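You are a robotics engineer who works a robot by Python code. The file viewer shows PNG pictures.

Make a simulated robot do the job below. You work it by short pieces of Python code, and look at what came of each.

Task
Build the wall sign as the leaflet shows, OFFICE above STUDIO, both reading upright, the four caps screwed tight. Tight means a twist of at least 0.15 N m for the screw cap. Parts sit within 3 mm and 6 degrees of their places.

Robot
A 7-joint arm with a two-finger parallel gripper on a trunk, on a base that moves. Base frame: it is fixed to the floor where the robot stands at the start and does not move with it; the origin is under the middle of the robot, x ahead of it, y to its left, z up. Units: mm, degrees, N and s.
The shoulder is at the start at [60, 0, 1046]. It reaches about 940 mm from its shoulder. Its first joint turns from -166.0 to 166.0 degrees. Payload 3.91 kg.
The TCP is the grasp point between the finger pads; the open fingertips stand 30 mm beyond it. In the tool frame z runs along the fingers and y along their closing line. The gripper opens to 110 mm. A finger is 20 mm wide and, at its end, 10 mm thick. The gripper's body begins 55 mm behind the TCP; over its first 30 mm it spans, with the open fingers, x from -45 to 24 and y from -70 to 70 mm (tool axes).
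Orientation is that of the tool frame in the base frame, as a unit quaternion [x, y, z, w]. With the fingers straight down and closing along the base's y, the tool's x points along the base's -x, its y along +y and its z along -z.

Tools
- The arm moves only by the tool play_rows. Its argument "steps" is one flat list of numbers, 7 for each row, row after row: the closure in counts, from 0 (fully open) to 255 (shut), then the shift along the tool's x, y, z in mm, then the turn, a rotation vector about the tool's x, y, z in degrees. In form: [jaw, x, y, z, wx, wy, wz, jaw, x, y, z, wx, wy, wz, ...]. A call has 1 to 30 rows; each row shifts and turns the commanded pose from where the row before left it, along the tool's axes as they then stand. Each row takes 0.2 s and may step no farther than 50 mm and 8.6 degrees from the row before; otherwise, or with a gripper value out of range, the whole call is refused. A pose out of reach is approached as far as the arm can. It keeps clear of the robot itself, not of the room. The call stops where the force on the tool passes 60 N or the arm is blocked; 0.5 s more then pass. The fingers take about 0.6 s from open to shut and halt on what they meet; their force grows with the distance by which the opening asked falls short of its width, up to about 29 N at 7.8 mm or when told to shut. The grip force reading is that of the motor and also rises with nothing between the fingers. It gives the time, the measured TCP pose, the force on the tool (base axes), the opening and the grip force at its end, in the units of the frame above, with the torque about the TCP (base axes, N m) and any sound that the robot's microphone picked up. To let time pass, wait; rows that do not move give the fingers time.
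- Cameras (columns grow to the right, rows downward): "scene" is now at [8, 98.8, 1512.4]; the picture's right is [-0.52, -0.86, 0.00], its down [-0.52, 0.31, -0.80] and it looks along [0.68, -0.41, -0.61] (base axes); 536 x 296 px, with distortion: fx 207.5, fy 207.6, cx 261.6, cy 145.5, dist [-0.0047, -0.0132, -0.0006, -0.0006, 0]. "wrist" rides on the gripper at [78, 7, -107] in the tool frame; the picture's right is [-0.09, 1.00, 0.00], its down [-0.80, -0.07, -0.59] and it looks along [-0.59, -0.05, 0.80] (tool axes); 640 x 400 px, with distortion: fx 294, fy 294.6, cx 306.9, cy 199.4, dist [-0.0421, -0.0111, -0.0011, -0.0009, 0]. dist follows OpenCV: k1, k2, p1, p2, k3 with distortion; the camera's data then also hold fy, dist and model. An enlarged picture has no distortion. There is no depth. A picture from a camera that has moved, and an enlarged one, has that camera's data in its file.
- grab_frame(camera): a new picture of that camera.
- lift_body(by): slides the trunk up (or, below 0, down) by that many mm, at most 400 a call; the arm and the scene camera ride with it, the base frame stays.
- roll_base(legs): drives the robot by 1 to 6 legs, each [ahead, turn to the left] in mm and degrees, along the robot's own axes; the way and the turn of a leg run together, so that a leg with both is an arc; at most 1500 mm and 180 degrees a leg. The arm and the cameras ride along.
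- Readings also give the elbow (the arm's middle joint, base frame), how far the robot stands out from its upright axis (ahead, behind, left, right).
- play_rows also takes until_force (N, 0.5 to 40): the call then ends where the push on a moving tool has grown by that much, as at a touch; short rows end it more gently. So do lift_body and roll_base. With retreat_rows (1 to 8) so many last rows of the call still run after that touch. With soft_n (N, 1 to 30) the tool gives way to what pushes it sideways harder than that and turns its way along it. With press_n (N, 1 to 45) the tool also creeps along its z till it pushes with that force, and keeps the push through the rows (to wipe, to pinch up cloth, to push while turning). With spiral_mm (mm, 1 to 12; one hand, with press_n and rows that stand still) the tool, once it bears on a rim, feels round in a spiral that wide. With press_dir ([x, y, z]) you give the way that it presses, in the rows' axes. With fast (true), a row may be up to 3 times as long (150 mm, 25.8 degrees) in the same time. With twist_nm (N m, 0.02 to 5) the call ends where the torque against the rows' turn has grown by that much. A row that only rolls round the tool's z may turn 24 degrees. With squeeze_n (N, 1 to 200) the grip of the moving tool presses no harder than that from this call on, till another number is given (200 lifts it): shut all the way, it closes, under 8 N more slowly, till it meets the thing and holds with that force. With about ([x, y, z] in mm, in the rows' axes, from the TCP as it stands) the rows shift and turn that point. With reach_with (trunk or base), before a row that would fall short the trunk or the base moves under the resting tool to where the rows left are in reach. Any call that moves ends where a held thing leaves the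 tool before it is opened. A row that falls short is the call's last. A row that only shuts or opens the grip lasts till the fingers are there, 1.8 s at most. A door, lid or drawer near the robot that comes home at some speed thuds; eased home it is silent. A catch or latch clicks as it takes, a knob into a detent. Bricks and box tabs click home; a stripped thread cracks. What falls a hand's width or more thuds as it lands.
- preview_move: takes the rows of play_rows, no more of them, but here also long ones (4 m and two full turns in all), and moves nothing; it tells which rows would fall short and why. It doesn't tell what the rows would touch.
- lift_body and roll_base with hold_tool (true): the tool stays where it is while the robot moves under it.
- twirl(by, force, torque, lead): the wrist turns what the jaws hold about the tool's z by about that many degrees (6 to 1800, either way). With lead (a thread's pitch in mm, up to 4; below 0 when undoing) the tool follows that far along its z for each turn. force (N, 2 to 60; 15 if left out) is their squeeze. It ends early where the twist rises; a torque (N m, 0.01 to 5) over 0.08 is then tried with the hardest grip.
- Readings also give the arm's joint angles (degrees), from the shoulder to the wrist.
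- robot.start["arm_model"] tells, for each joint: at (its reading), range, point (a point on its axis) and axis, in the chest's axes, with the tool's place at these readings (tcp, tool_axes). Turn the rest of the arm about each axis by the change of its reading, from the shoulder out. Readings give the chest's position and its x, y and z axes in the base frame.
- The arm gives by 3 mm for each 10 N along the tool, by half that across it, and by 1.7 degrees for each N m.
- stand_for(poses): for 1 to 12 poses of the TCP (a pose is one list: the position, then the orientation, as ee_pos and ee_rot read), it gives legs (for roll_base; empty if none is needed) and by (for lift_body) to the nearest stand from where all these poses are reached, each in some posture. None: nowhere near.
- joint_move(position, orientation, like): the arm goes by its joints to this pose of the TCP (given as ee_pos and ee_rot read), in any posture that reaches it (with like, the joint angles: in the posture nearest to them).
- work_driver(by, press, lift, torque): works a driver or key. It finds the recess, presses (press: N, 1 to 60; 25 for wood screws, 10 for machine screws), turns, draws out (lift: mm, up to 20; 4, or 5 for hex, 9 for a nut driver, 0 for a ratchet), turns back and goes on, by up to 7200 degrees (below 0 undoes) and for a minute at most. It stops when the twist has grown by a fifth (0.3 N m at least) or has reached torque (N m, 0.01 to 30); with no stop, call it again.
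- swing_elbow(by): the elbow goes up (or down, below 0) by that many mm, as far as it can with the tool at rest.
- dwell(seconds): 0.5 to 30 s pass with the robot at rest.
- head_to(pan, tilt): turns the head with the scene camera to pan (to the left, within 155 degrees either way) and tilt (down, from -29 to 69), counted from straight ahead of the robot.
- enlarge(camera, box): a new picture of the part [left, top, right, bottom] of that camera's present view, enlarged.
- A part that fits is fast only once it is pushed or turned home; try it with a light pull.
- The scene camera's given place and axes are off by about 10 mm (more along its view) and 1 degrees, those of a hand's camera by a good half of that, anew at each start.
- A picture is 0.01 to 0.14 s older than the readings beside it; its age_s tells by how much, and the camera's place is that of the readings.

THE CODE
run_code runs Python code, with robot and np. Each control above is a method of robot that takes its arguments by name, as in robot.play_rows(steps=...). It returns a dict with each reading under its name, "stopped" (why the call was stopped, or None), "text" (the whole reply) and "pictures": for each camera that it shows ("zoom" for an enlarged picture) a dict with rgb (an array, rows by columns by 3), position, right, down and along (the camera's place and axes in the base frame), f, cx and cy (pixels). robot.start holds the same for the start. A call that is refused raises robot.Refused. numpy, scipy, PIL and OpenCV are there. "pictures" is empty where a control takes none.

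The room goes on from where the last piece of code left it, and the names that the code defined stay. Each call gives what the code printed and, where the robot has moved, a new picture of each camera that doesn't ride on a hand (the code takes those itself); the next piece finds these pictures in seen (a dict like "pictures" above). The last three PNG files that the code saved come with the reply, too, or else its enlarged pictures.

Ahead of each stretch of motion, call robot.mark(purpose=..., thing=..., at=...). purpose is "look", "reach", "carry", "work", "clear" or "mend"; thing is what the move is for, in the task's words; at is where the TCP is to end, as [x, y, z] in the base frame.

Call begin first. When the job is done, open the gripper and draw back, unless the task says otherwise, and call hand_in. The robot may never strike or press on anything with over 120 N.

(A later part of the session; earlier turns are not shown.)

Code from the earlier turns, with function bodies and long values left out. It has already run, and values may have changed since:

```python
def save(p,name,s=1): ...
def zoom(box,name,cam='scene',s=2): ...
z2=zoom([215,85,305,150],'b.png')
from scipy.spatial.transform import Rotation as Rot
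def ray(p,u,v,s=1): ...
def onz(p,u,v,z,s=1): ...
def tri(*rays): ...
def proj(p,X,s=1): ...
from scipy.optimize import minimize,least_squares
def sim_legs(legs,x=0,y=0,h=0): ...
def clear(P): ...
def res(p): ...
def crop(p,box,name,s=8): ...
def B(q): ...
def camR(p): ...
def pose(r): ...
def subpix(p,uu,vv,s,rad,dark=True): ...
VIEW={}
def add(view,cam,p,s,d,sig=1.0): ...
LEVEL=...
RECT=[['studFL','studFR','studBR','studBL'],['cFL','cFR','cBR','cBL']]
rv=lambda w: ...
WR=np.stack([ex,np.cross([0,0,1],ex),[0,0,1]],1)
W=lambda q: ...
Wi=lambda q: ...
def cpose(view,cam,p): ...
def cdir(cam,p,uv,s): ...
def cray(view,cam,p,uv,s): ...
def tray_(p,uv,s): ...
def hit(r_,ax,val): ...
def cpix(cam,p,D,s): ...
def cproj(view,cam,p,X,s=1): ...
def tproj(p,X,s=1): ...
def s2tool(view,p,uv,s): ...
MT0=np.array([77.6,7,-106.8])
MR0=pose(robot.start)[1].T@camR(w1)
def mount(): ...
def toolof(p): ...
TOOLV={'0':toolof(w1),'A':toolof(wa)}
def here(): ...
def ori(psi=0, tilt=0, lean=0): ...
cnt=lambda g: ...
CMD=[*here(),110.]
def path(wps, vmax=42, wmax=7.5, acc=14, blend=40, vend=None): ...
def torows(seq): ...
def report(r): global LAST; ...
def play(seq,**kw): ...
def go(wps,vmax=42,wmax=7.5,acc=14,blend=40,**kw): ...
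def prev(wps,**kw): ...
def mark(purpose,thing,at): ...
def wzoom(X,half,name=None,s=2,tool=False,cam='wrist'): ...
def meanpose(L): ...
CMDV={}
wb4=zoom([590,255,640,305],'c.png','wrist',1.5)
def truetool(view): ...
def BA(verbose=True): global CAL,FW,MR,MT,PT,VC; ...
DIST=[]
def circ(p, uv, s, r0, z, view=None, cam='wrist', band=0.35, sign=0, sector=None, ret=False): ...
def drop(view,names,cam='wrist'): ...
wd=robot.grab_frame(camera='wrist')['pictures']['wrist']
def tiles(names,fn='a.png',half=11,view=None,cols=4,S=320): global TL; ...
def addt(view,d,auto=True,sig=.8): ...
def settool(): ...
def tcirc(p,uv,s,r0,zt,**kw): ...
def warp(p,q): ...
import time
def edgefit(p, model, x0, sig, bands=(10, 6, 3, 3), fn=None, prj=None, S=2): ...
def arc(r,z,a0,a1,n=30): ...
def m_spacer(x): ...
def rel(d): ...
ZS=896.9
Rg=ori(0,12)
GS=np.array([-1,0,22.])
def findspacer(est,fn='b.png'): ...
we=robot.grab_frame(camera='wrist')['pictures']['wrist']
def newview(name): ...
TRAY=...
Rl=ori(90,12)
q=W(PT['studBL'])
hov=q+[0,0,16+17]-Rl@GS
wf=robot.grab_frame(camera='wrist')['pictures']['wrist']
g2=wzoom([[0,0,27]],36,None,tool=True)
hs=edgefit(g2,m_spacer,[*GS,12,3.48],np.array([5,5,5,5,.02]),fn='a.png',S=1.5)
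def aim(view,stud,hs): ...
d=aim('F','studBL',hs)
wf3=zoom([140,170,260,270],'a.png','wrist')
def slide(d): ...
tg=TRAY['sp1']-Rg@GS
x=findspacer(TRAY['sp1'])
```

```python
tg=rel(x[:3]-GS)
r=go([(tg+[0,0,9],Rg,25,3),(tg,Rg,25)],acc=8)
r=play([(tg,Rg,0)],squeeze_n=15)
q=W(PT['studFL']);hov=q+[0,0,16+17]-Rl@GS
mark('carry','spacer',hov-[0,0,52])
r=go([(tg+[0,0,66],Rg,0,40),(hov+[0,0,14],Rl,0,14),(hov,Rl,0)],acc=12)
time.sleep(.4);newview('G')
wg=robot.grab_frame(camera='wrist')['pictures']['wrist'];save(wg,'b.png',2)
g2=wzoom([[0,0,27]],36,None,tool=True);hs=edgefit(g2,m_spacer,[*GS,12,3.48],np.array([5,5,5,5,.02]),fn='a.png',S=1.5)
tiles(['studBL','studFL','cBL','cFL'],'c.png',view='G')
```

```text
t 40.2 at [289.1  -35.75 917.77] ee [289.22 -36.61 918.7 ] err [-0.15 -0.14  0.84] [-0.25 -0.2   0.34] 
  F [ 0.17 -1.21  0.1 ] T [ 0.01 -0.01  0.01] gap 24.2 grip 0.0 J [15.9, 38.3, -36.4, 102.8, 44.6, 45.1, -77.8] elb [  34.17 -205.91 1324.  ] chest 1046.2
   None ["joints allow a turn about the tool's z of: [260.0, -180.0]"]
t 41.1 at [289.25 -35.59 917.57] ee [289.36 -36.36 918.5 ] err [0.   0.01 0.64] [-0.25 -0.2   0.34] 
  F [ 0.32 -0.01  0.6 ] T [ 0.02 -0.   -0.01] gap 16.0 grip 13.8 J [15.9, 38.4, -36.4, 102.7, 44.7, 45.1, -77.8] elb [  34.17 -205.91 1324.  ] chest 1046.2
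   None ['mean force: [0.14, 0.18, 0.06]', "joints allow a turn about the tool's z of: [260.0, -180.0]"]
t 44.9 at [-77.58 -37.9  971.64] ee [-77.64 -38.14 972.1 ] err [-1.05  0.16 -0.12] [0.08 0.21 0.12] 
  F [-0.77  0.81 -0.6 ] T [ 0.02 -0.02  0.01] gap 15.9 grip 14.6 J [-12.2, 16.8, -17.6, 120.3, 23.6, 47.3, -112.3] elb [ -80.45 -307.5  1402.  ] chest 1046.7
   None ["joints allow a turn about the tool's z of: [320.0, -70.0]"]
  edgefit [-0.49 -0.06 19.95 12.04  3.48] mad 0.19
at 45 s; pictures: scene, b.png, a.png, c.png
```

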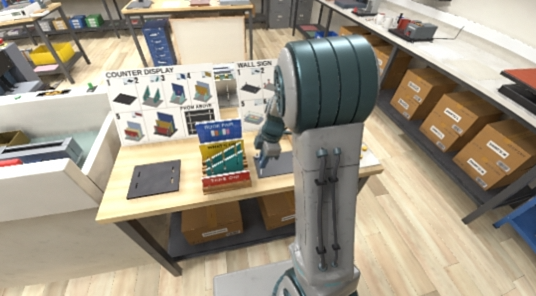

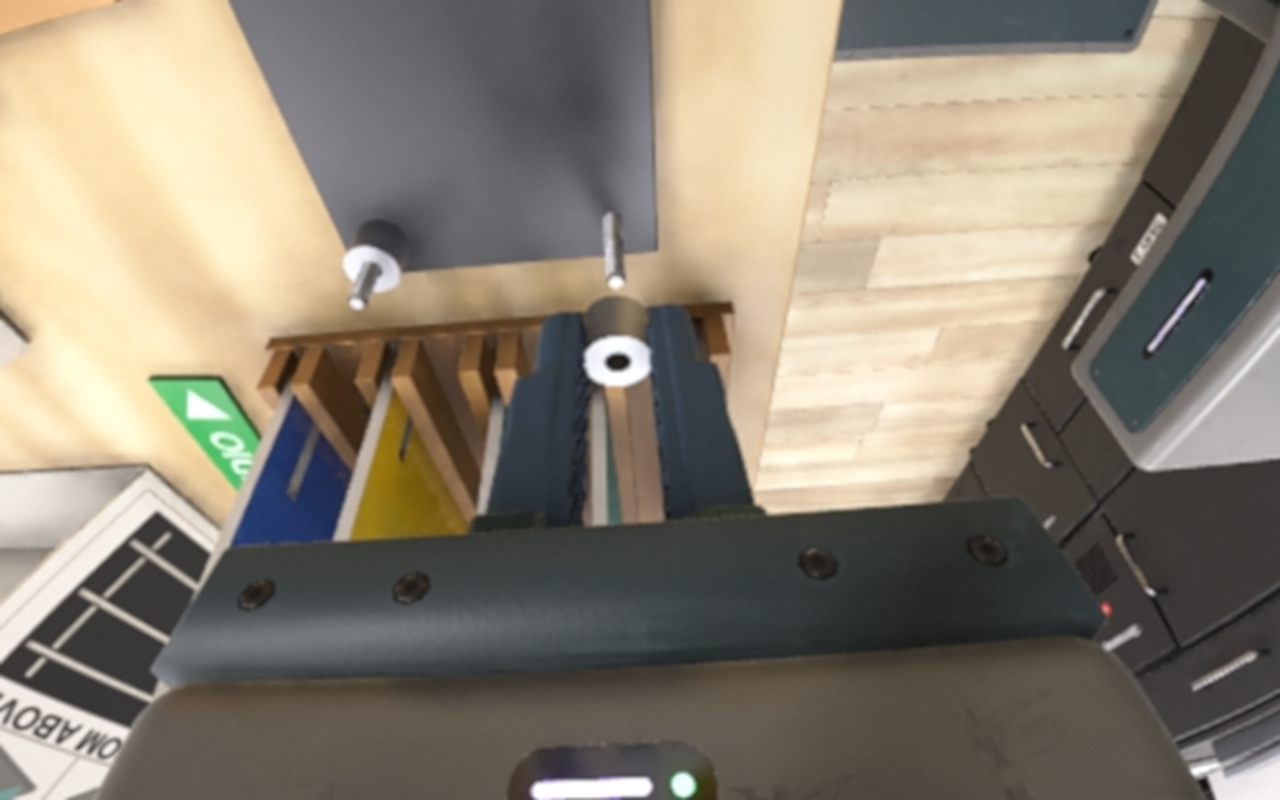

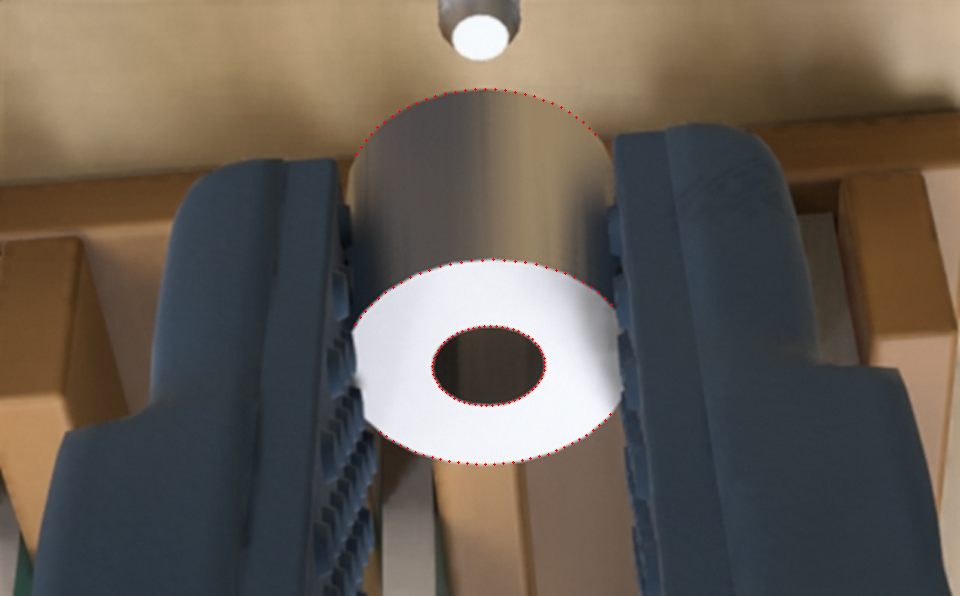

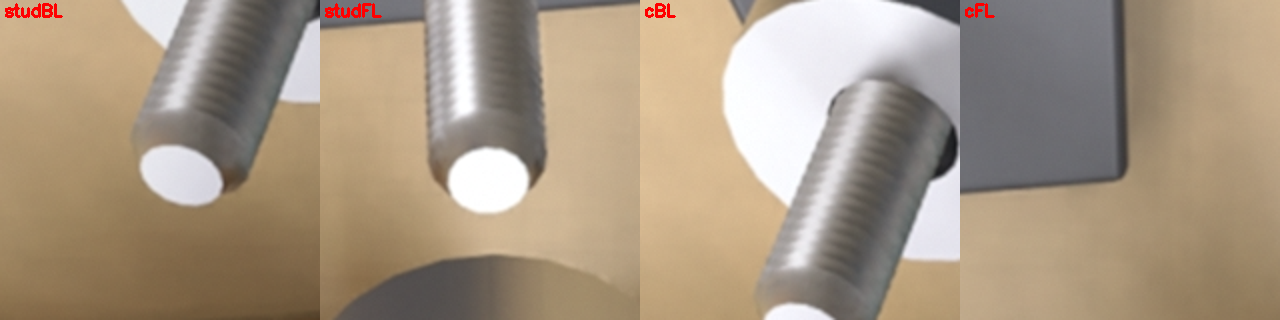

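```python
addt('G',{'studBL':(181,175),'studFL':(488,180),'cFL':(1124,180)})
wg3=zoom([60,175,170,245],'c.png','wrist',1.5)
BA(False);d=aim('G','studFL',hs)
assert np.abs(d[:2]).max()<3
r=slide(d)
e0=wzoom([[0,0,20]],60,'a.png',1.5,tool=True)
assert CMD[0][2]<923
mark('clear','spacer',CMD[0]+[0,0,45])
play([(CMD[0],CMD[1],25)])
def gos(wps,n=1,**kw):
    seq=path(wps,**{k:kw.pop(k) for k in('vmax','wmax','acc','blend') if k in kw});return play(seq+[seq[-1]]*n,**kw)
GV=np.array([0,0,23.]);tg=TRAY['sp3']-ori(0)@GV
mark('reach','spacer',tg)
r=gos([(CMD[0]+[0,0,64],CMD[1],25,30),(tg+[0,0,58],ori(0),25,40),(tg+[0,0,18],ori(0),25)],acc=12)
x=findspacer(TRAY['sp3'])
```

```text
circ [681 415] [680.94 415.13] r 2.01 mad 0.02 [-83.85  41.38 917.43]
  circ [652 428] [652.   428.21] r 2.01 mad 0.01 [-83.93 -38.12 917.45]
true-cmd [0.63 0.21 0.42] [0.04 0.05 0.13] bore to stud [ -2.19  -0.28 -19.65]
t 46.8 at [-81.14 -38.85 953.64] ee [-80.3  -36.66 954.3 ] err [-2.42 -0.51 36.72] [0.06 0.15 0.07] 
  F [-0.18  0.26  0.2 ] T [ 0.03 -0.01  0.01] gap 15.9 grip 14.2 J [-11.5, 18.8, -16.6, 121.4, 25.1, 44.5, -113.7] elb [ -80.92 -291.83 1394.3 ] chest 1046.6
   stopped in row 7: the force on the tool changed by as much as was asked; the commanded pose now lies on the row's line, as far along as the tool got ["joints allow a turn about the tool's z of: [320.0, -140.0]", "stopped in row 7: the force on the tool changed by as much as was asked; the commanded pose now lies on the row's line, as far along as the tool got"]
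  resynced
Traceback (most recent call last):
  File "code33", line 8, in <module>
    assert CMD[0][2]<923
           ^^^^^^^^^^^^^
AssertionError
at 47 s; pictures: scene, c.png, a.png
```

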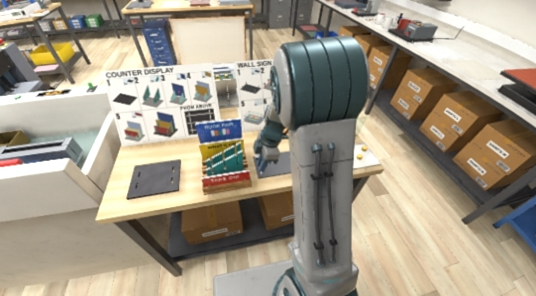

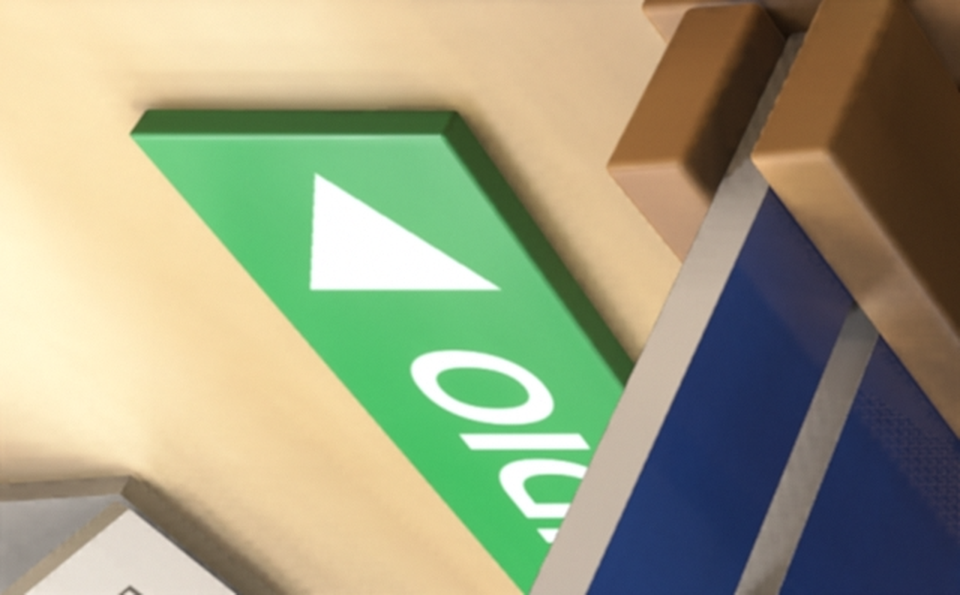

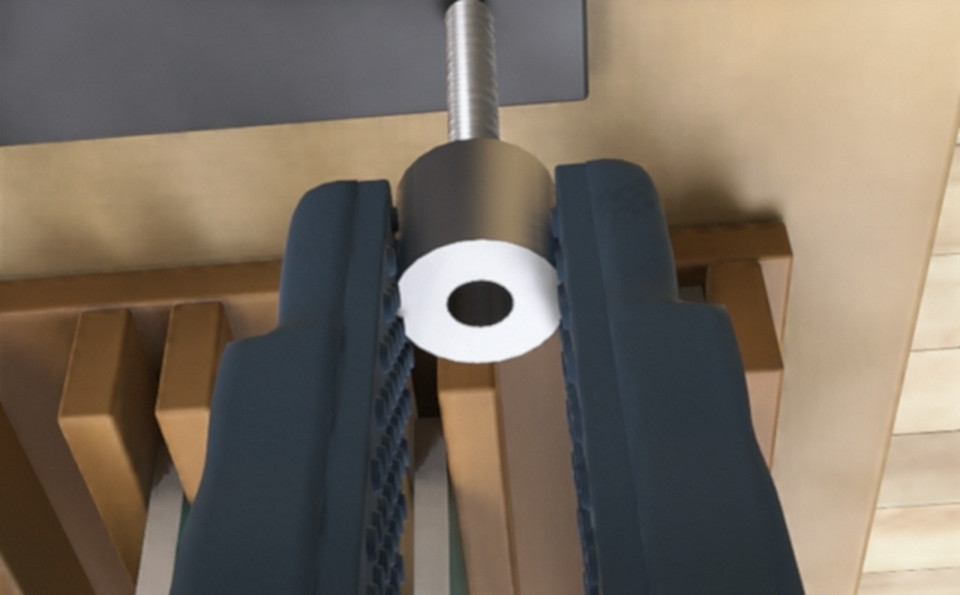

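```python
add('G','wrist',wg3,1.5,{'gBR':(129,134),'gFR':(441,135)},1.5)
CMD[0]=np.array([-78.72,-38.34,953.5]);CMD[1]=Rl
newview('H')
g3=wzoom([[0,0,27]],36,None,tool=True);hs2=edgefit(g3,m_spacer,[*GS,12,3.48],np.array([5,5,5,5,.02]),fn='a.png',S=2)
tiles({n:W(PT[n]) for n in['studBL','cFL','gFR','gBR']},'c.png',view='H')
```

```text
edgefit [-0.45 -0.04 19.87 12.    3.47] mad 0.19
at 47 s; pictures: a.png, c.png
```

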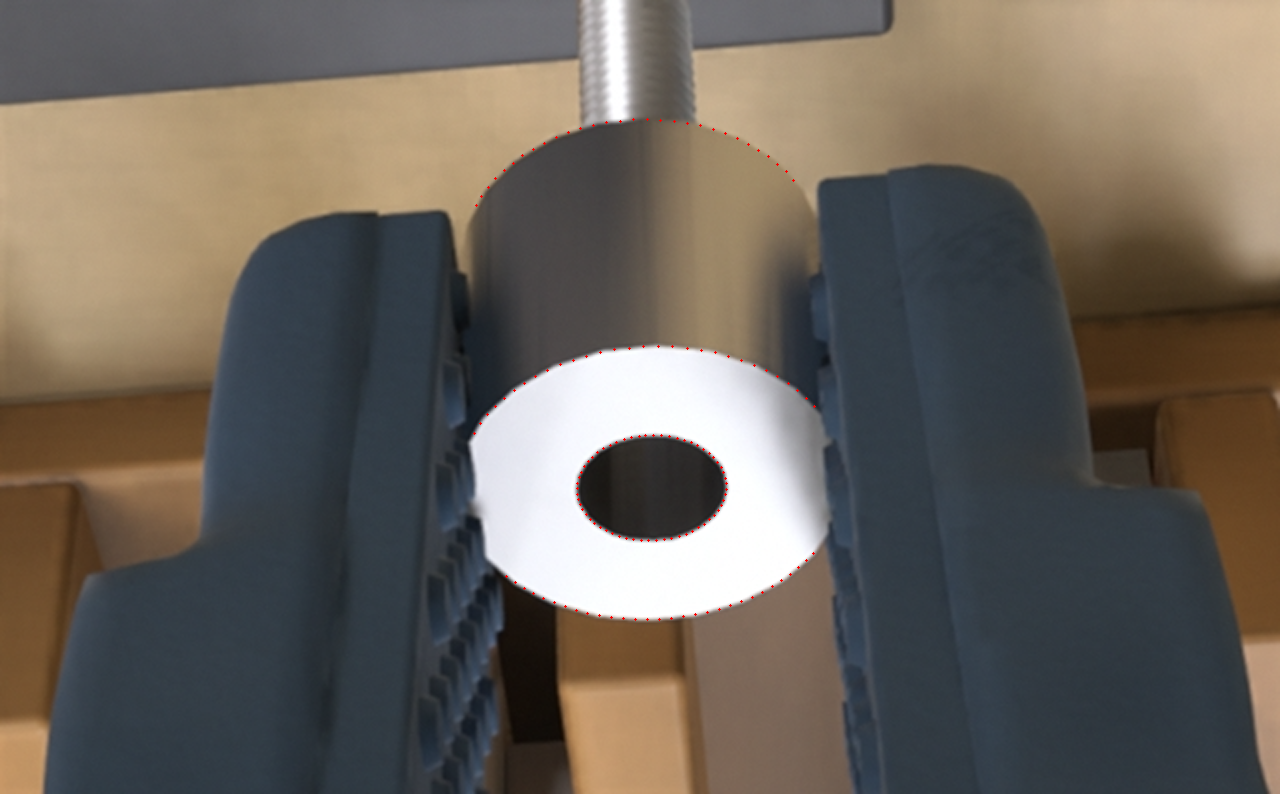

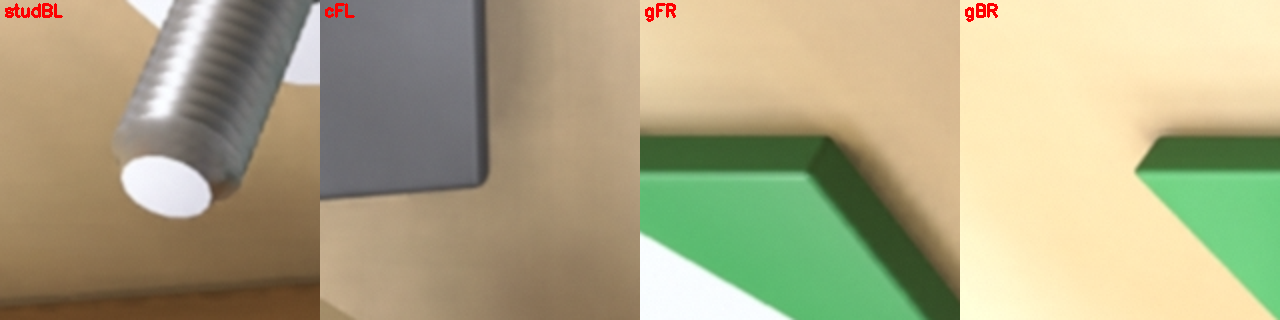

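```python
addt('H',{'studBL':(166,186),'cFL':(484,186),'gFR':(807,173),'gBR':(1133,173)})
BA(2)
def atz(hs,z): 
    h=hs.copy();h[:3]=MT+(hs[:3]-MT)*(z-MT[2])/(hs[2]-MT[2]);return h
for z in(20,21,22,23): aim('H','studFL',atz(hs2,z))
for k in CMDV: print(k,truetool(k)[0]-CMDV[k][0],truetool(k)[0]-W(CMDV[k][2][0]),truetool(k)[0]-W(CMDV[k][3][0]))
```

```text
circ [668 434] [668.04 434.6 ] r 2.04 mad 0.01 [-86.15  41.73 917.11]
cal {'scene': array([  3.78, -10.55, -16.53,  -0.41,   0.38,  -0.91,  -0.09]), 'wrist': array([-2.53, -3.65, -2.48, -0.3 ,  0.48,  0.15, -0.07])} 
sd [2.63 2.45 4.1  0.17 0.21 0.17 0.38 0.38 0.44 0.77 0.1  0.12 0.11 0.25] odo [-1.5  -1.13  0.  ] fw [-0.51 -0.04] cost 27.933185820438172 112
mount [  82.22    4.87 -106.63]
cBL [-97.46  56.69 882.39] [0.89 0.85 1.1 ]
cBR [ 92.18  56.56 882.35] [0.58 0.77 1.1 ]
cFL [-97.54 -52.79 882.47] [0.87 0.68 1.09]
cFR [ 92.14 -52.89 882.41] [0.55 0.58 1.09]
cap1 [369.4   -1.18 895.19] [1.12 0.96 1.14]
cap2 [324.36 -39.18 895.09] [0.95 0.84 1.14]
cap3 [270.15   9.69 895.13] [0.82 0.86 1.14]
cap4 [240.74 -61.81 895.13] [0.71 0.7  1.14]
corner [ 402.58 -106.87  875.68] [1.25 1.05 1.38]
gBL [-265.13  189.12  880.91] [1.89 1.91 1.34]
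gBR [-142.5   175.33  880.91] [1.19 1.54 1.33]
gFL [-268.78  156.73  880.9 ] [1.92 1.81 1.34]
gFR [-146.13  142.94  880.88] [1.19 1.4  1.33]
oBL [-20.75 184.65 891.78] [1.15 1.55 1.55]
oFL [-19.   151.68 891.89] [1.1  1.43 1.51]
oFR [105.42 158.36 891.28] [1.05 1.37 1.5 ]
sp1 [283.87 -33.8  897.08] [0.84 0.79 1.13]
sp2 [226.65  12.72 897.1 ] [0.71 0.82 1.13]
sp3 [195.04  13.36 897.1 ] [0.65 0.8  1.13]
sp4 [210.3 -24.4 897.1] [0.68 0.76 1.13]
sp4b [202.15 -53.44 897.06] [0.64 0.68 1.14]
studBL [-82.85  41.98 917.23] [0.82 0.8  1.02]
studBR [ 77.73  41.9  917.28] [0.57 0.72 1.02]
studFL [-82.91 -38.06 917.24] [0.81 0.67 1.02]
studFR [ 77.67 -38.16 917.29] [0.54 0.58 1.02]
('0', 'scene') [0.25 0.43 0.39] [ 0.07 -0.04 -0.02]
('A', 'scene') [-0.32  0.24 -0.13] [0.01 0.05 0.02]
('0', 'wrist') [-0.08 -0.19  0.05] [-0.05  0.01 -0.  ]
('A', 'wrist') [-0.28 -0.19 -0.42] [ 0.04  0.03 -0.01]
('B', 'wrist') [-0.    0.15 -0.28] [-0.09  0.1   0.07]
('C', 'wrist') [-0.29 -0.22  1.95] [-0.01  0.05 -0.07]
('D', 'wrist') [-0.93 -0.7  -0.28] [0.01 0.06 0.01]
('E', 'wrist') [-0. -0.  0.] [ 0. -0.  0.]
('F', 'wrist') [ 0.07  0.39 -0.83] [ 0.07  0.01 -0.04]
('G', 'wrist') [0.82 0.26 0.53] [ 0.04 -0.01  0.08]
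('H', 'wrist') [ 0.75 -0.18 -0.6 ] [ 0.08 -0.03 -0.01]
true-cmd [ 0.13  0.15 -0.5 ] [0.11 0.04 0.02] bore to stud [ 0.38  0.02 -0.31]
true-cmd [ 0.13  0.15 -0.5 ] [0.11 0.04 0.02] bore to stud [ 1.23 -0.02  0.53]
true-cmd [ 0.13  0.15 -0.5 ] [0.11 0.04 0.02] bore to stud [ 2.08 -0.06  1.38]
true-cmd [ 0.13  0.15 -0.5 ] [0.11 0.04 0.02] bore to stud [ 2.93 -0.1   2.22]
B [-0.49  0.77  0.35] [-0.47 -1.26 -1.45] [ 0.09  0.45 -0.14]
C [-1.17  0.16  2.33] [-0.   -0.6   2.05] [ 0.33 -0.21  1.47]
D [-1.09 -0.65  0.16] [-0.81 -0.83 -0.53] [-1.25 -0.59 -0.34]
E [0.02 0.16 0.36] [-1.27 -0.03 -0.83] [ 1.18 -0.61 -0.62]
F [ 0.13  0.33 -0.65] [-0.26  0.96 -0.29] [ 0.09  1.11 -1.99]
G [0.48 0.2  0.54] [1.53 0.04 0.66] [1.59 0.28 0.2 ]
H [ 0.13  0.15 -0.5 ] [ 2.56  0.66 -0.64] [ 1.72 -1.53 -1.3 ]
at 47 s; pictures: none, as the robot has not moved
```

```python
p=CMD[0]+[1.2,0,0]
mark('carry','spacer',p-[0,0,34])
play([(p+[0,0,.5],Rl,0)])
r=go([(p-[0,0,34.2],Rl,0)],vmax=5,acc=3,until_force=8)
e0=wzoom([[0,0,12]],50,'a.png',2,tool=True)
```

```text
t 47.3 at [-77.44 -38.1  953.79] ee [-77.34 -38.46 953.5 ] err [ 0.08  0.24 -0.21] [0.06 0.12 0.04] 
  F [ 0.43 -0.39 -0.6 ] T [0.02 0.02 0.  ] gap 15.9 grip 14.4 J [-11.3, 18.8, -16.6, 121.4, 25.1, 44.5, -113.9] elb [ -80.92 -291.83 1394.3 ] chest 1046.6
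   None ["joints allow a turn about the tool's z of: [320.0, -140.0]"]
t 49.4 at [-77.1  -38.81 920.02] ee [-77.8  -39.34 919.9 ] err [ 0.42 -0.47  0.72] [0.17 0.13 0.07] 
  F [ 0.1  -1.33  0.7 ] T [0.05 0.05 0.01] gap 15.9 grip 13.9 J [-9.4, 22.6, -14.6, 122.7, 28.2, 39.8, -117.5] elb [ -79.55 -266.9  1380.9 ] chest 1046.7
   None ["joints allow a turn about the tool's z of: [320.0, -140.0]"]
at 49 s; pictures: scene, a.png
```

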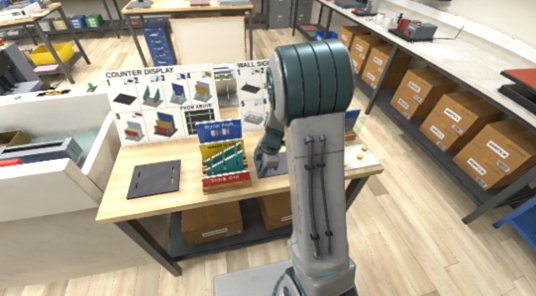

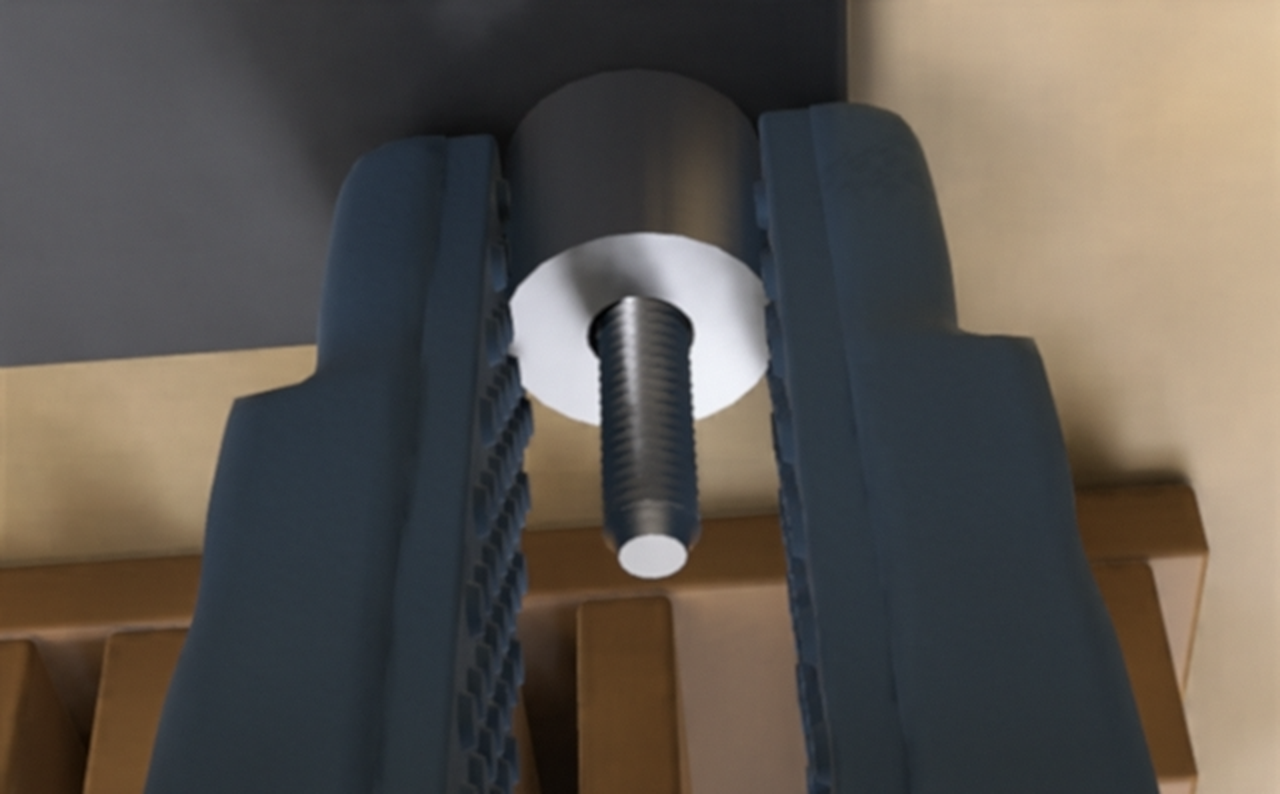

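```python
mark('clear','spacer',CMD[0]+[0,0,45])
play([(CMD[0],CMD[1],25)])
def gos(wps,n=1,**kw):
    seq=path(wps,**{k:kw.pop(k) for k in('vmax','wmax','acc','blend') if k in kw});return play(seq+[seq[-1]]*n,**kw)
GV=np.array([0,0,23.]);tg=TRAY['sp3']-ori(0)@GV
mark('reach','spacer',tg)
r=gos([(CMD[0]+[0,0,64],CMD[1],25,30),(tg+[0,0,58],ori(0),25,40),(tg+[0,0,18],ori(0),25)],acc=12)
x=findspacer(TRAY['sp3'])
```

```text
t 49.9 at [-77.12 -38.71 919.91] ee [-77.92 -39.27 919.8 ] err [ 0.4  -0.37  0.61] [0.17 0.13 0.07] 
  F [-0.32  0.01 -0.2 ] T [-0.02 -0.02 -0.03] gap 24.8 grip 0.0 J [-9.5, 22.6, -14.6, 122.7, 28.2, 39.8, -117.5] elb [ -79.55 -266.9  1380.9 ] chest 1046.6
   None ['mean force: [-0.14, 0.0, 0.44]', "joints allow a turn about the tool's z of: [320.0, -140.0]"]
t 53.9 at [200.09  16.54 935.7 ] ee [200.55  14.9  936.  ] err [-0.83  1.02 -2.2 ] [0.08 0.11 0.33] 
  F [ 0.63 -0.01 -0.3 ] T [-0.04 -0.01 -0.01] gap 24.8 grip 0.1 J [0.5, 40.2, -40.3, 97.0, 30.9, 54.5, -53.7] elb [ -32.62 -181.01 1319.9 ] chest 1046.7
   None ["joints allow a turn about the tool's z of: [250.0, -190.0]"]
  edgefit [-0.02 -0.15 38.11 -0.04  3.46] mad 0.19
expected [ 0.  0. 41.] level ray [-1.81 -0.17 41.  ] tilt 0.0
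at 54 s; pictures: scene, b.png
```

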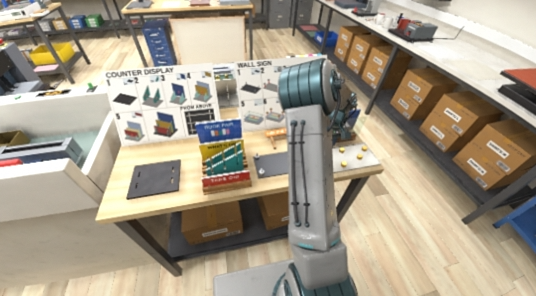

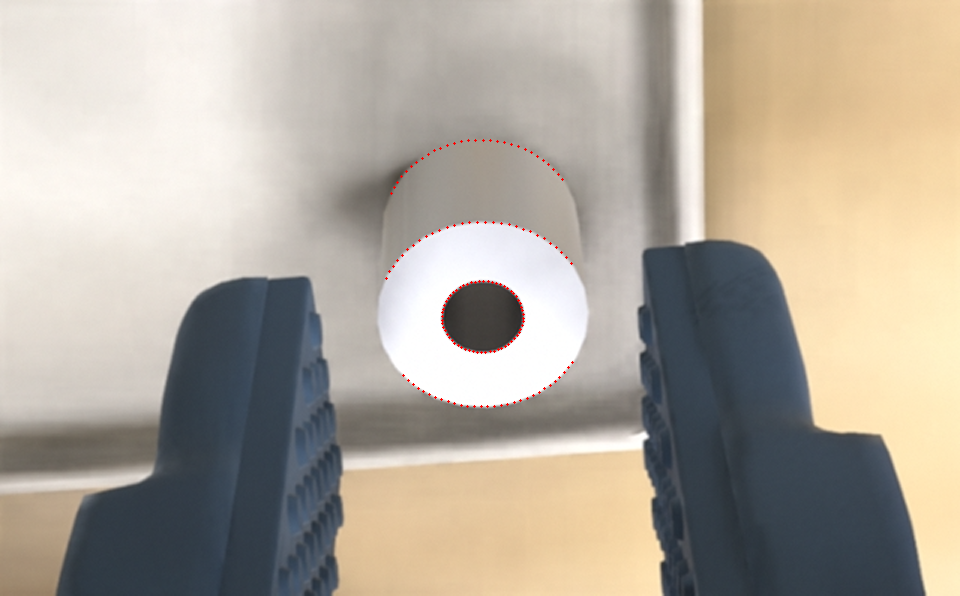

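```python
x=findspacer(TRAY['sp3']);print(here()[0])
tg=rel([x[0],x[1],16.0])
r=gos([(tg,ori(0),25)],acc=8)
x=findspacer(TRAY['sp3'])
```

```text
edgefit [-0.06 -0.15 38.19 -0.03  3.46] mad 0.17
expected [ 0.  0. 41.] level ray [-1.81 -0.17 41.  ] tilt 0.0
[200.09  16.54 935.7 ]
t 55.0 at [199.83  16.68 920.26] ee [199.33  15.46 922.2 ] err [-1.24  1.1  -1.64] [ 0.12 -0.03  0.38] 
  F [ 0.02 -0.73  0.2 ] T [0.03 0.01 0.01] gap 24.8 grip 0.0 J [1.1, 41.4, -39.3, 97.4, 31.7, 52.8, -54.3] elb [ -27.54 -175.45 1310.2 ] chest 1046.7
   None ["joints allow a turn about the tool's z of: [250.0, -190.0]"]
  edgefit [ 0.31 -0.24 22.82  0.03  3.46] mad 0.18
expected [ 0.06  0.15 25.  ] level ray [-1.39 -0.38 25.  ] tilt 0.0
at 55 s; pictures: scene, b.png
```

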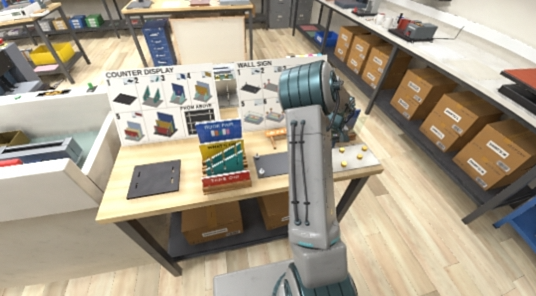

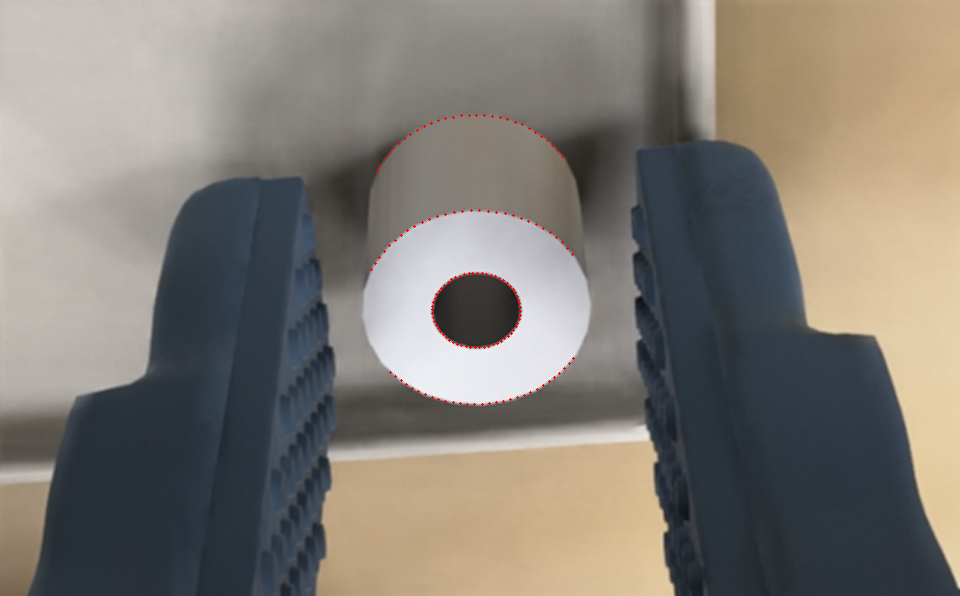

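```python
r=play([(tg,ori(0),0)],squeeze_n=15)
q=W(PT['studFR']);Rf=ori(15);hov=q+[0,0,16+22]-Rf@GV
mark('carry','spacer',hov-[0,0,57])
r=gos([(tg+[0,0,62],ori(0),0,40),(hov+[0,0,10],Rf,0,10),(hov,Rf,0)],acc=12)
newview('I')
wi=robot.grab_frame(camera='wrist')['pictures']['wrist'];save(wi,'b.png',2)
g2=wzoom([[0,0,29]],38,None,tool=True);hs=edgefit(g2,m_spacer,[*GV,0,3.48],np.array([5,5,5,5,.02]),fn='a.png',S=1.5)
tiles(['studFR','studBR','studFL','studBL','cFR','cFL','cBR','cBL'],'c.png',view='I')
```

```text
t 55.8 at [199.8   16.77 919.96] ee [199.2   15.53 921.9 ] err [-1.27  1.19 -1.94] [ 0.11 -0.02  0.37] 
  F [-0.1  -0.03  0.2 ] T [-0.   -0.03  0.  ] gap 16.2 grip 14.1 J [1.2, 41.4, -39.3, 97.4, 31.8, 52.8, -54.3] elb [ -27.54 -175.45 1310.2 ] chest 1046.7
   None ['mean force: [-0.24, 0.16, 0.07]', "joints allow a turn about the tool's z of: [250.0, -190.0]"]
t 57.9 at [ 76.62 -37.7  976.84] ee [ 76.63 -38.58 975.8 ] err [-1.05  0.45 -1.45] [-0.06  0.11  0.13] 
  F [-0.42 -0.34 -0.2 ] T [ 0.02 -0.02  0.04] gap 16.2 grip 13.7 J [-17.0, 22.8, -42.1, 115.5, 20.1, 49.1, -52.2] elb [ -86.08 -273.86 1383.6 ] chest 1046.7
   None ["joints allow a turn about the tool's z of: [260.0, -140.0]"]
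  edgefit [ 0.48 -0.03 22.34  0.29  3.49] mad 0.19
at 58 s; pictures: scene, b.png, a.png, c.png
```

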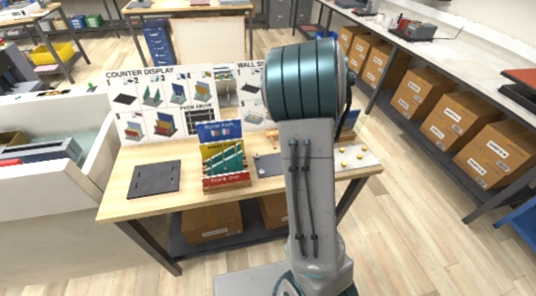

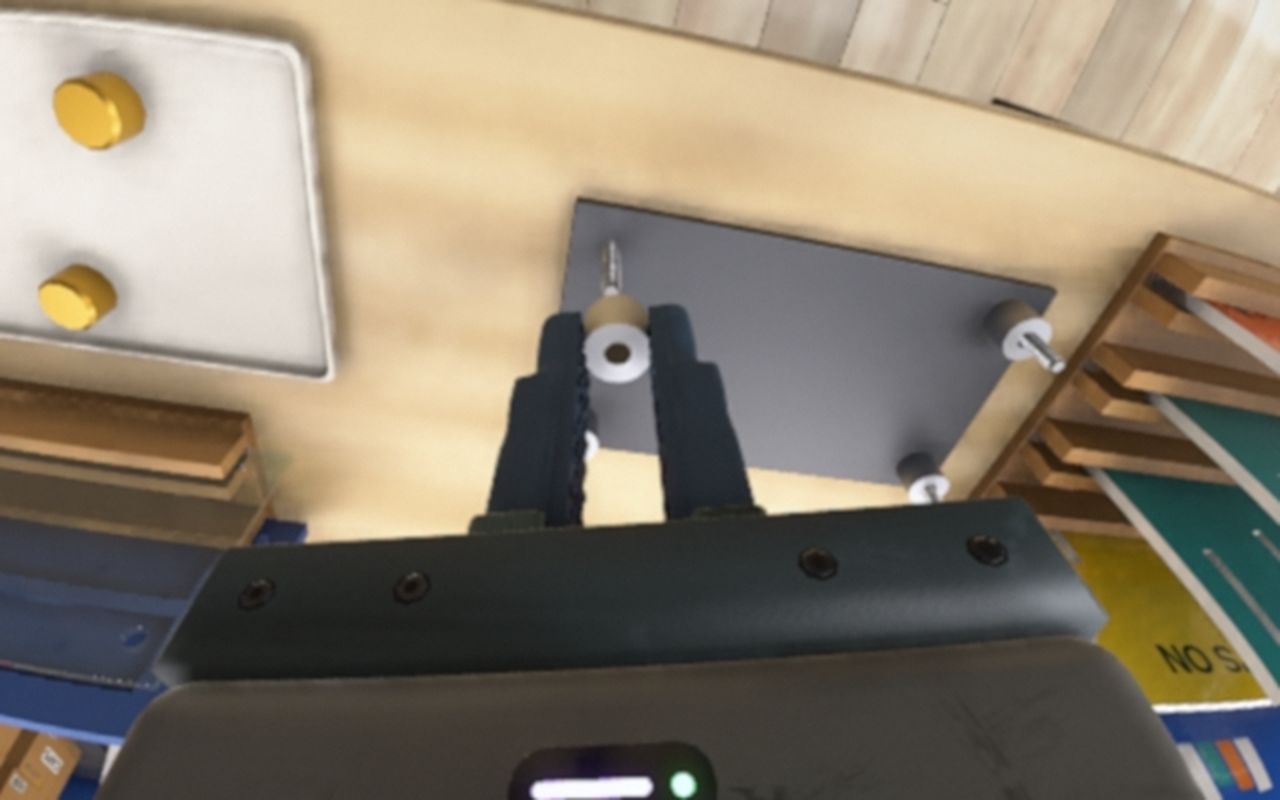

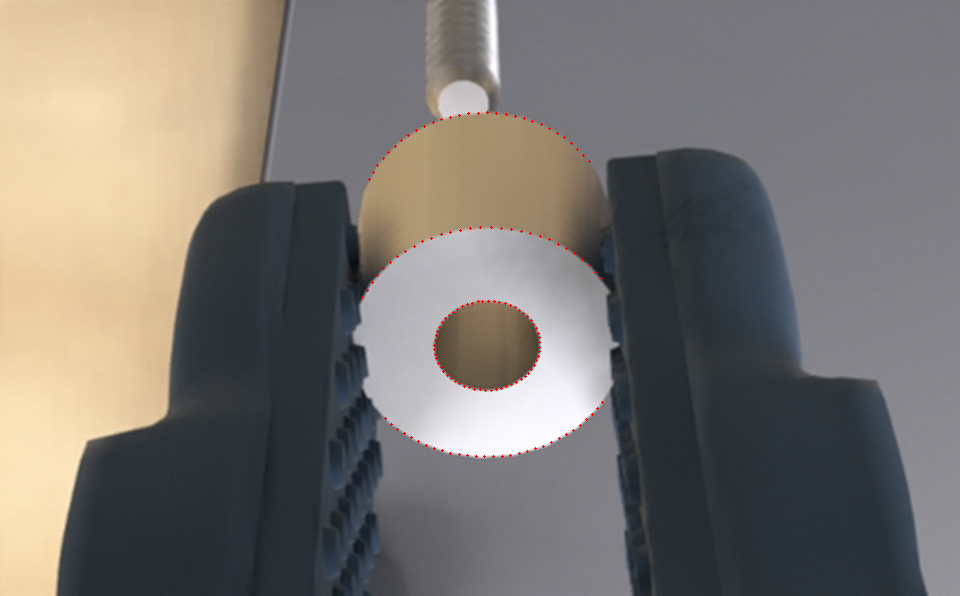

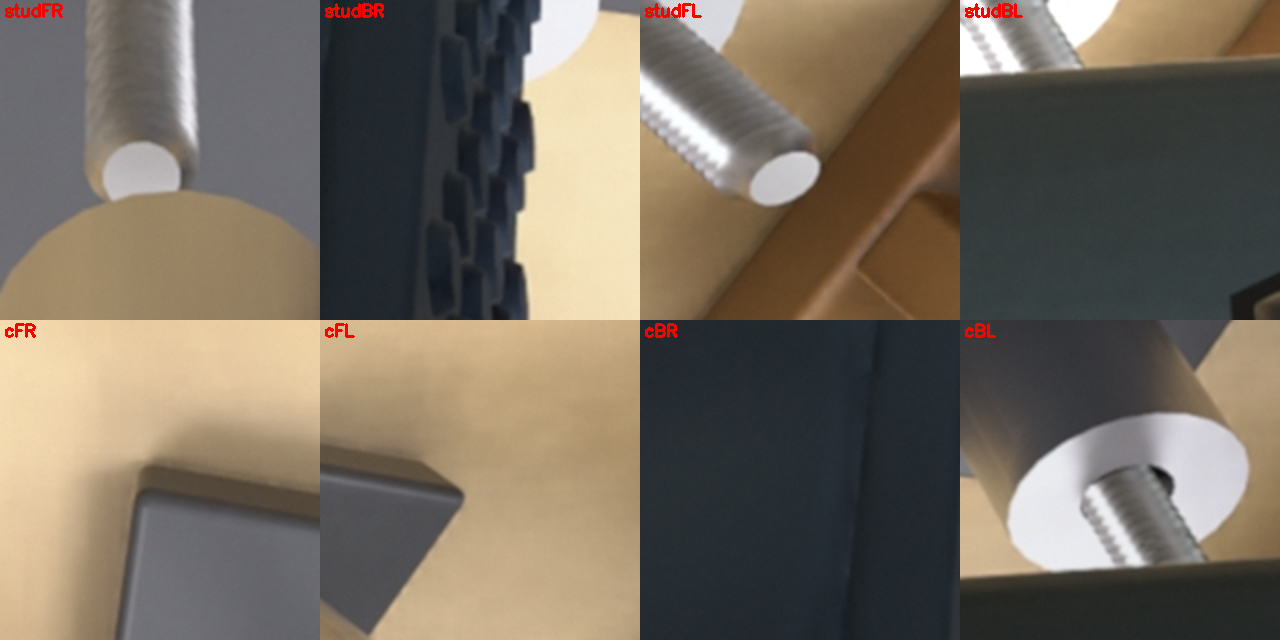

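```python
addt('I',{'studFR':(141.5,177,0),'studFL':(784,178),'cFR':(139,492),'cFL':(467,496)})
DIST[:]=[('studFL','studFR',160,.3),('studFL','studBL',80,.3)]
BA(False);d=aim('I','studFR',hs)
assert np.abs(d[:2]).max()<3
def slide(d):
    p,R=CMD[0].copy(),CMD[1]
    return go([(p+[d[0],d[1],d[2]+12],R,0,3),(p+[d[0],d[1],d[2]-35.2],R,0)],vmax=5,acc=4,until_force=8)
r=slide(d)
e0=wzoom([[0,0,12]],50,'a.png',1.5,tool=True)
crop(wd,(0,80,170,340),'b.png',4)
for n in RECT[0]+RECT[1]+RECT[2]: print(n,W(PT[n]))
```

```text
circ [604 418] [604.24 418.42] r 2.05 mad 0.02 [-82.7  -36.8  917.24]
true-cmd [-1.19 -0.41 -1.44] [-0.06  0.11  0.18] bore to stud [  1.21   0.95 -20.72]
t 60.9 at [ 78.26 -35.94 921.66] ee [ 77.47 -36.22 921.9 ] err [-0.63  1.27 -0.71] [-0.04  0.08  0.04] 
  F [-0.55  1.09  4.4 ] T [0.03 0.01 0.  ] gap 16.2 grip 13.7 J [-13.6, 28.9, -38.6, 117.9, 26.7, 42.1, -57.7] elb [ -86.91 -238.82 1364.2 ] chest 1047.0
   None ["joints allow a turn about the tool's z of: [260.0, -190.0]"]
studFL [-82.35 -38.05 917.76]
studFR [ 77.8 -38.2 917.8]
studBR [ 77.91  41.7  917.78]
studBL [-82.27  41.83 917.74]
cFL [-96.96 -52.74 883.05]
cFR [ 92.35 -52.92 883.  ]
cBR [ 92.42  56.32 882.94]
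cBL [-96.84  56.52 882.96]
gFL [-267.7   156.35  881.51]
gFR [-145.36  142.57  881.49]
gBR [-141.74  174.89  881.52]
gBL [-264.06  188.66  881.52]
at 61 s; pictures: scene, a.png, b.png
```

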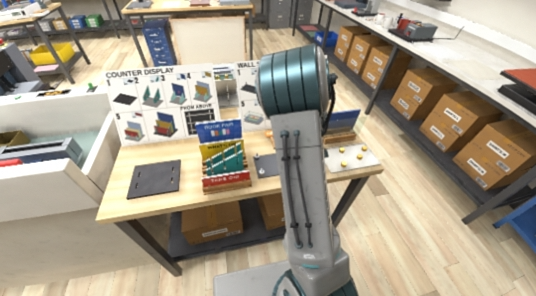

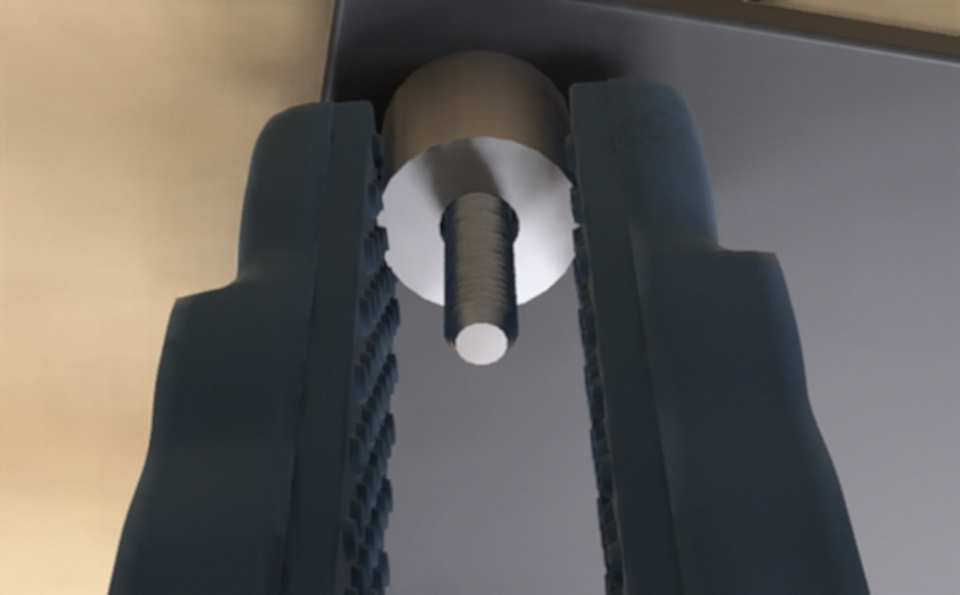

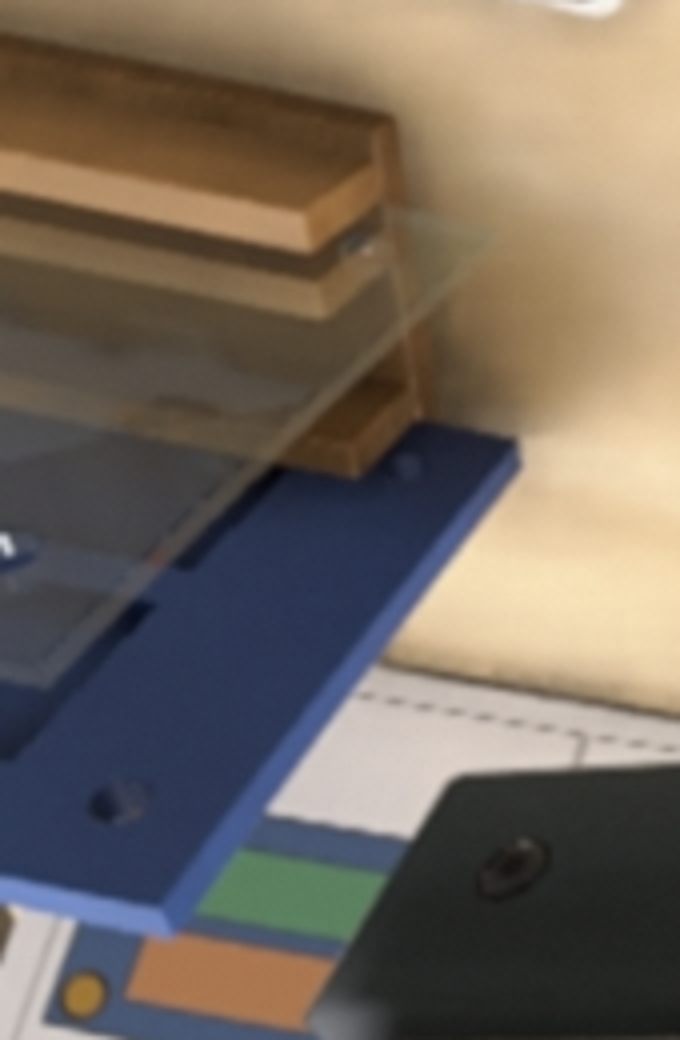

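```python
AM=robot.start['arm_model'];AT=np.array(AM['at']);AX=np.array(AM['axis']);AP=np.array(AM['point']);RNG=np.array(AM['range'])
CH=W([1045.2,132.9,0]);CR=WR.T@rv([0,0,-108.0])
def fk(q,h):
    R=np.eye(3);t=np.zeros(3);P=[]
    for i in range(7):
        P.append(R@AP[i]+t);Ri=rv(AX[i]*(q[i]-AT[i]));t=t+R@(AP[i]-Ri@AP[i]);R=R@Ri
    c=CH+[0,0,h]
    return CR@(R@np.array(AM['tcp'])+t)+c,CR@R@np.array(AM['tool_axes']).T,np.array(P)@CR.T+c
def ik(p,R,h,q0,w=.02,fix=None):
    def f(q):
        a,b,P=fk(q,h);return np.r_[a-p,Rot.from_matrix(b@R.T).as_rotvec(degrees=True)*5,(q-q0)*w,[] if fix is None else (q[fix[0]]-fix[1])*1.]
    s=least_squares(f,np.clip(q0,RNG[:,0]+.1,RNG[:,1]-.1),bounds=RNG.T);return s.x,np.linalg.norm(s.fun[:6])
print(fk(np.array(LAST['joint angles']),1047)[0],CMD[0],CH)
RH1=np.array([[-1,0,0],[0,0,1],[0,1,0.]]);RH2=np.array([[1,0,0],[0,0,1],[0,-1,0.]])
for h in(1047,1150):
  for nm,R in(('camL',RH1),('camR',RH2)):
    for j3 in(-100,-70,-40,0):
        best=min((ik(np.array([-2,-63,903.]),R,h,np.array([20,30,j3,135,j5,j6,j7]),w=.001,fix=(2,j3)) for j5,j6 in((0,-100),(120,100),(-120,100)) for j7 in(-90,90)),key=lambda a:round(a[1],1)+abs(a[0][4])/1e4)
        print(h,nm,best[0].round(0),round(best[1],1),fk(best[0],h)[2][3].round(0))
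P7=lambda p,R:[float(a) for a in np.r_[Wi(p),Rot.from_matrix(WR@R).as_quat()]]
print(robot.stand_for(poses=[P7([-2,-63,903],RH1),P7([300,131,1005],ori(90))])['text'])
print(robot.stand_for(poses=[P7([-2,-63,903],RH2),P7([300,131,1005],ori(-90))])['text'])
for uv in [(200,548),(82,576),(1092,485),(1200,492)]: print('finger step',hit(tray_(g3,uv,2),0,8))
print('edge',[hit(cray('I','wrist',wi,uv,2),2,878) for uv in[(560,15),(800,62),(1100,137)]],hit(cray('G','wrist',wg,(803,250),2),2,878))
```

```text
[ 77.2  -35.69 922.84] [ 78.89 -37.21 922.37] [ -62.93 -506.77    0.  ]
1047 camL [ -51.  102.  -55.  147.   36. -105.  172.] 40.9 [-325. -188.  948.]
1047 camL [ -63.  118.  -57.  147. -135.   91.    8.] 39.4 [-337. -268.  851.]
1047 camL [ -41.   89.  -46.  147. -149.  115.  -24.] 39.2 [-286. -138. 1029.]
1047 camL [  27.   61.    6.  147.  150.  115. -108.] 39.4 [  99. -135. 1198.]
1047 camR [ -51.  102.  -55.  147. -144.  105.  172.] 40.9 [-325. -188.  949.]
1047 camR [-63. 118. -57. 147.  45. -91.   8.] 39.5 [-336. -268.  851.]
1047 camR [ -41.   89.  -46.  147. -149.  115.  156.] 39.3 [-286. -138. 1029.]
1047 camR [ 27.  61.   6. 147. 150. 115.  72.] 39.4 [  99. -135. 1198.]
1150 camL [-59. 112. -43. 142.  48. -97. 172.] 11.9 [-341. -246.  984.]
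1150 camL [-60. 112. -42. 142.  50. -96. 172.] 5.9 [-343. -250.  983.]
1150 camL [ -57.  109.  -40.  142. -130.  100.  -11.] 0.0 [-339. -233.  998.]
1150 camL [  37.   78.   12.  142.  -39. -115.   56.] 4.2 [ 165. -143. 1190.]
1150 camR [ -59.  112.  -43.  142. -132.   97.  172.] 11.9 [-341. -245.  985.]
1150 camR [ -60.  112.  -42.  142. -130.   96.  172.] 5.9 [-343. -250.  983.]
1150 camR [ -57.  109.  -40.  142.   50. -100.  -11.] 0.0 [-339. -233.  997.]
1150 camR [  37.   78.   12.  142.  -39. -115. -124.] 4.2 [ 165. -143. 1190.]
legs: [[0.0, -90.0], [225.0, 0.0], [0.0, 90.0]]
by: 100.0
legs: [[0.0, -90.0], [225.0, 0.0], [0.0, 90.0]]
by: 100.0
finger step [  8.   -18.4    5.04]
finger step [  8.   -23.19   3.62]
finger step [ 8.   18.61  4.67]
finger step [ 8.   22.86  3.56]
edge [array([ 105.24, -105.82,  878.  ]), array([  30.31, -107.04,  878.  ]), array([ -80.85, -107.56,  878.  ])] [-104.39 -106.67  878.  ]
at 61 s; pictures: scene
```

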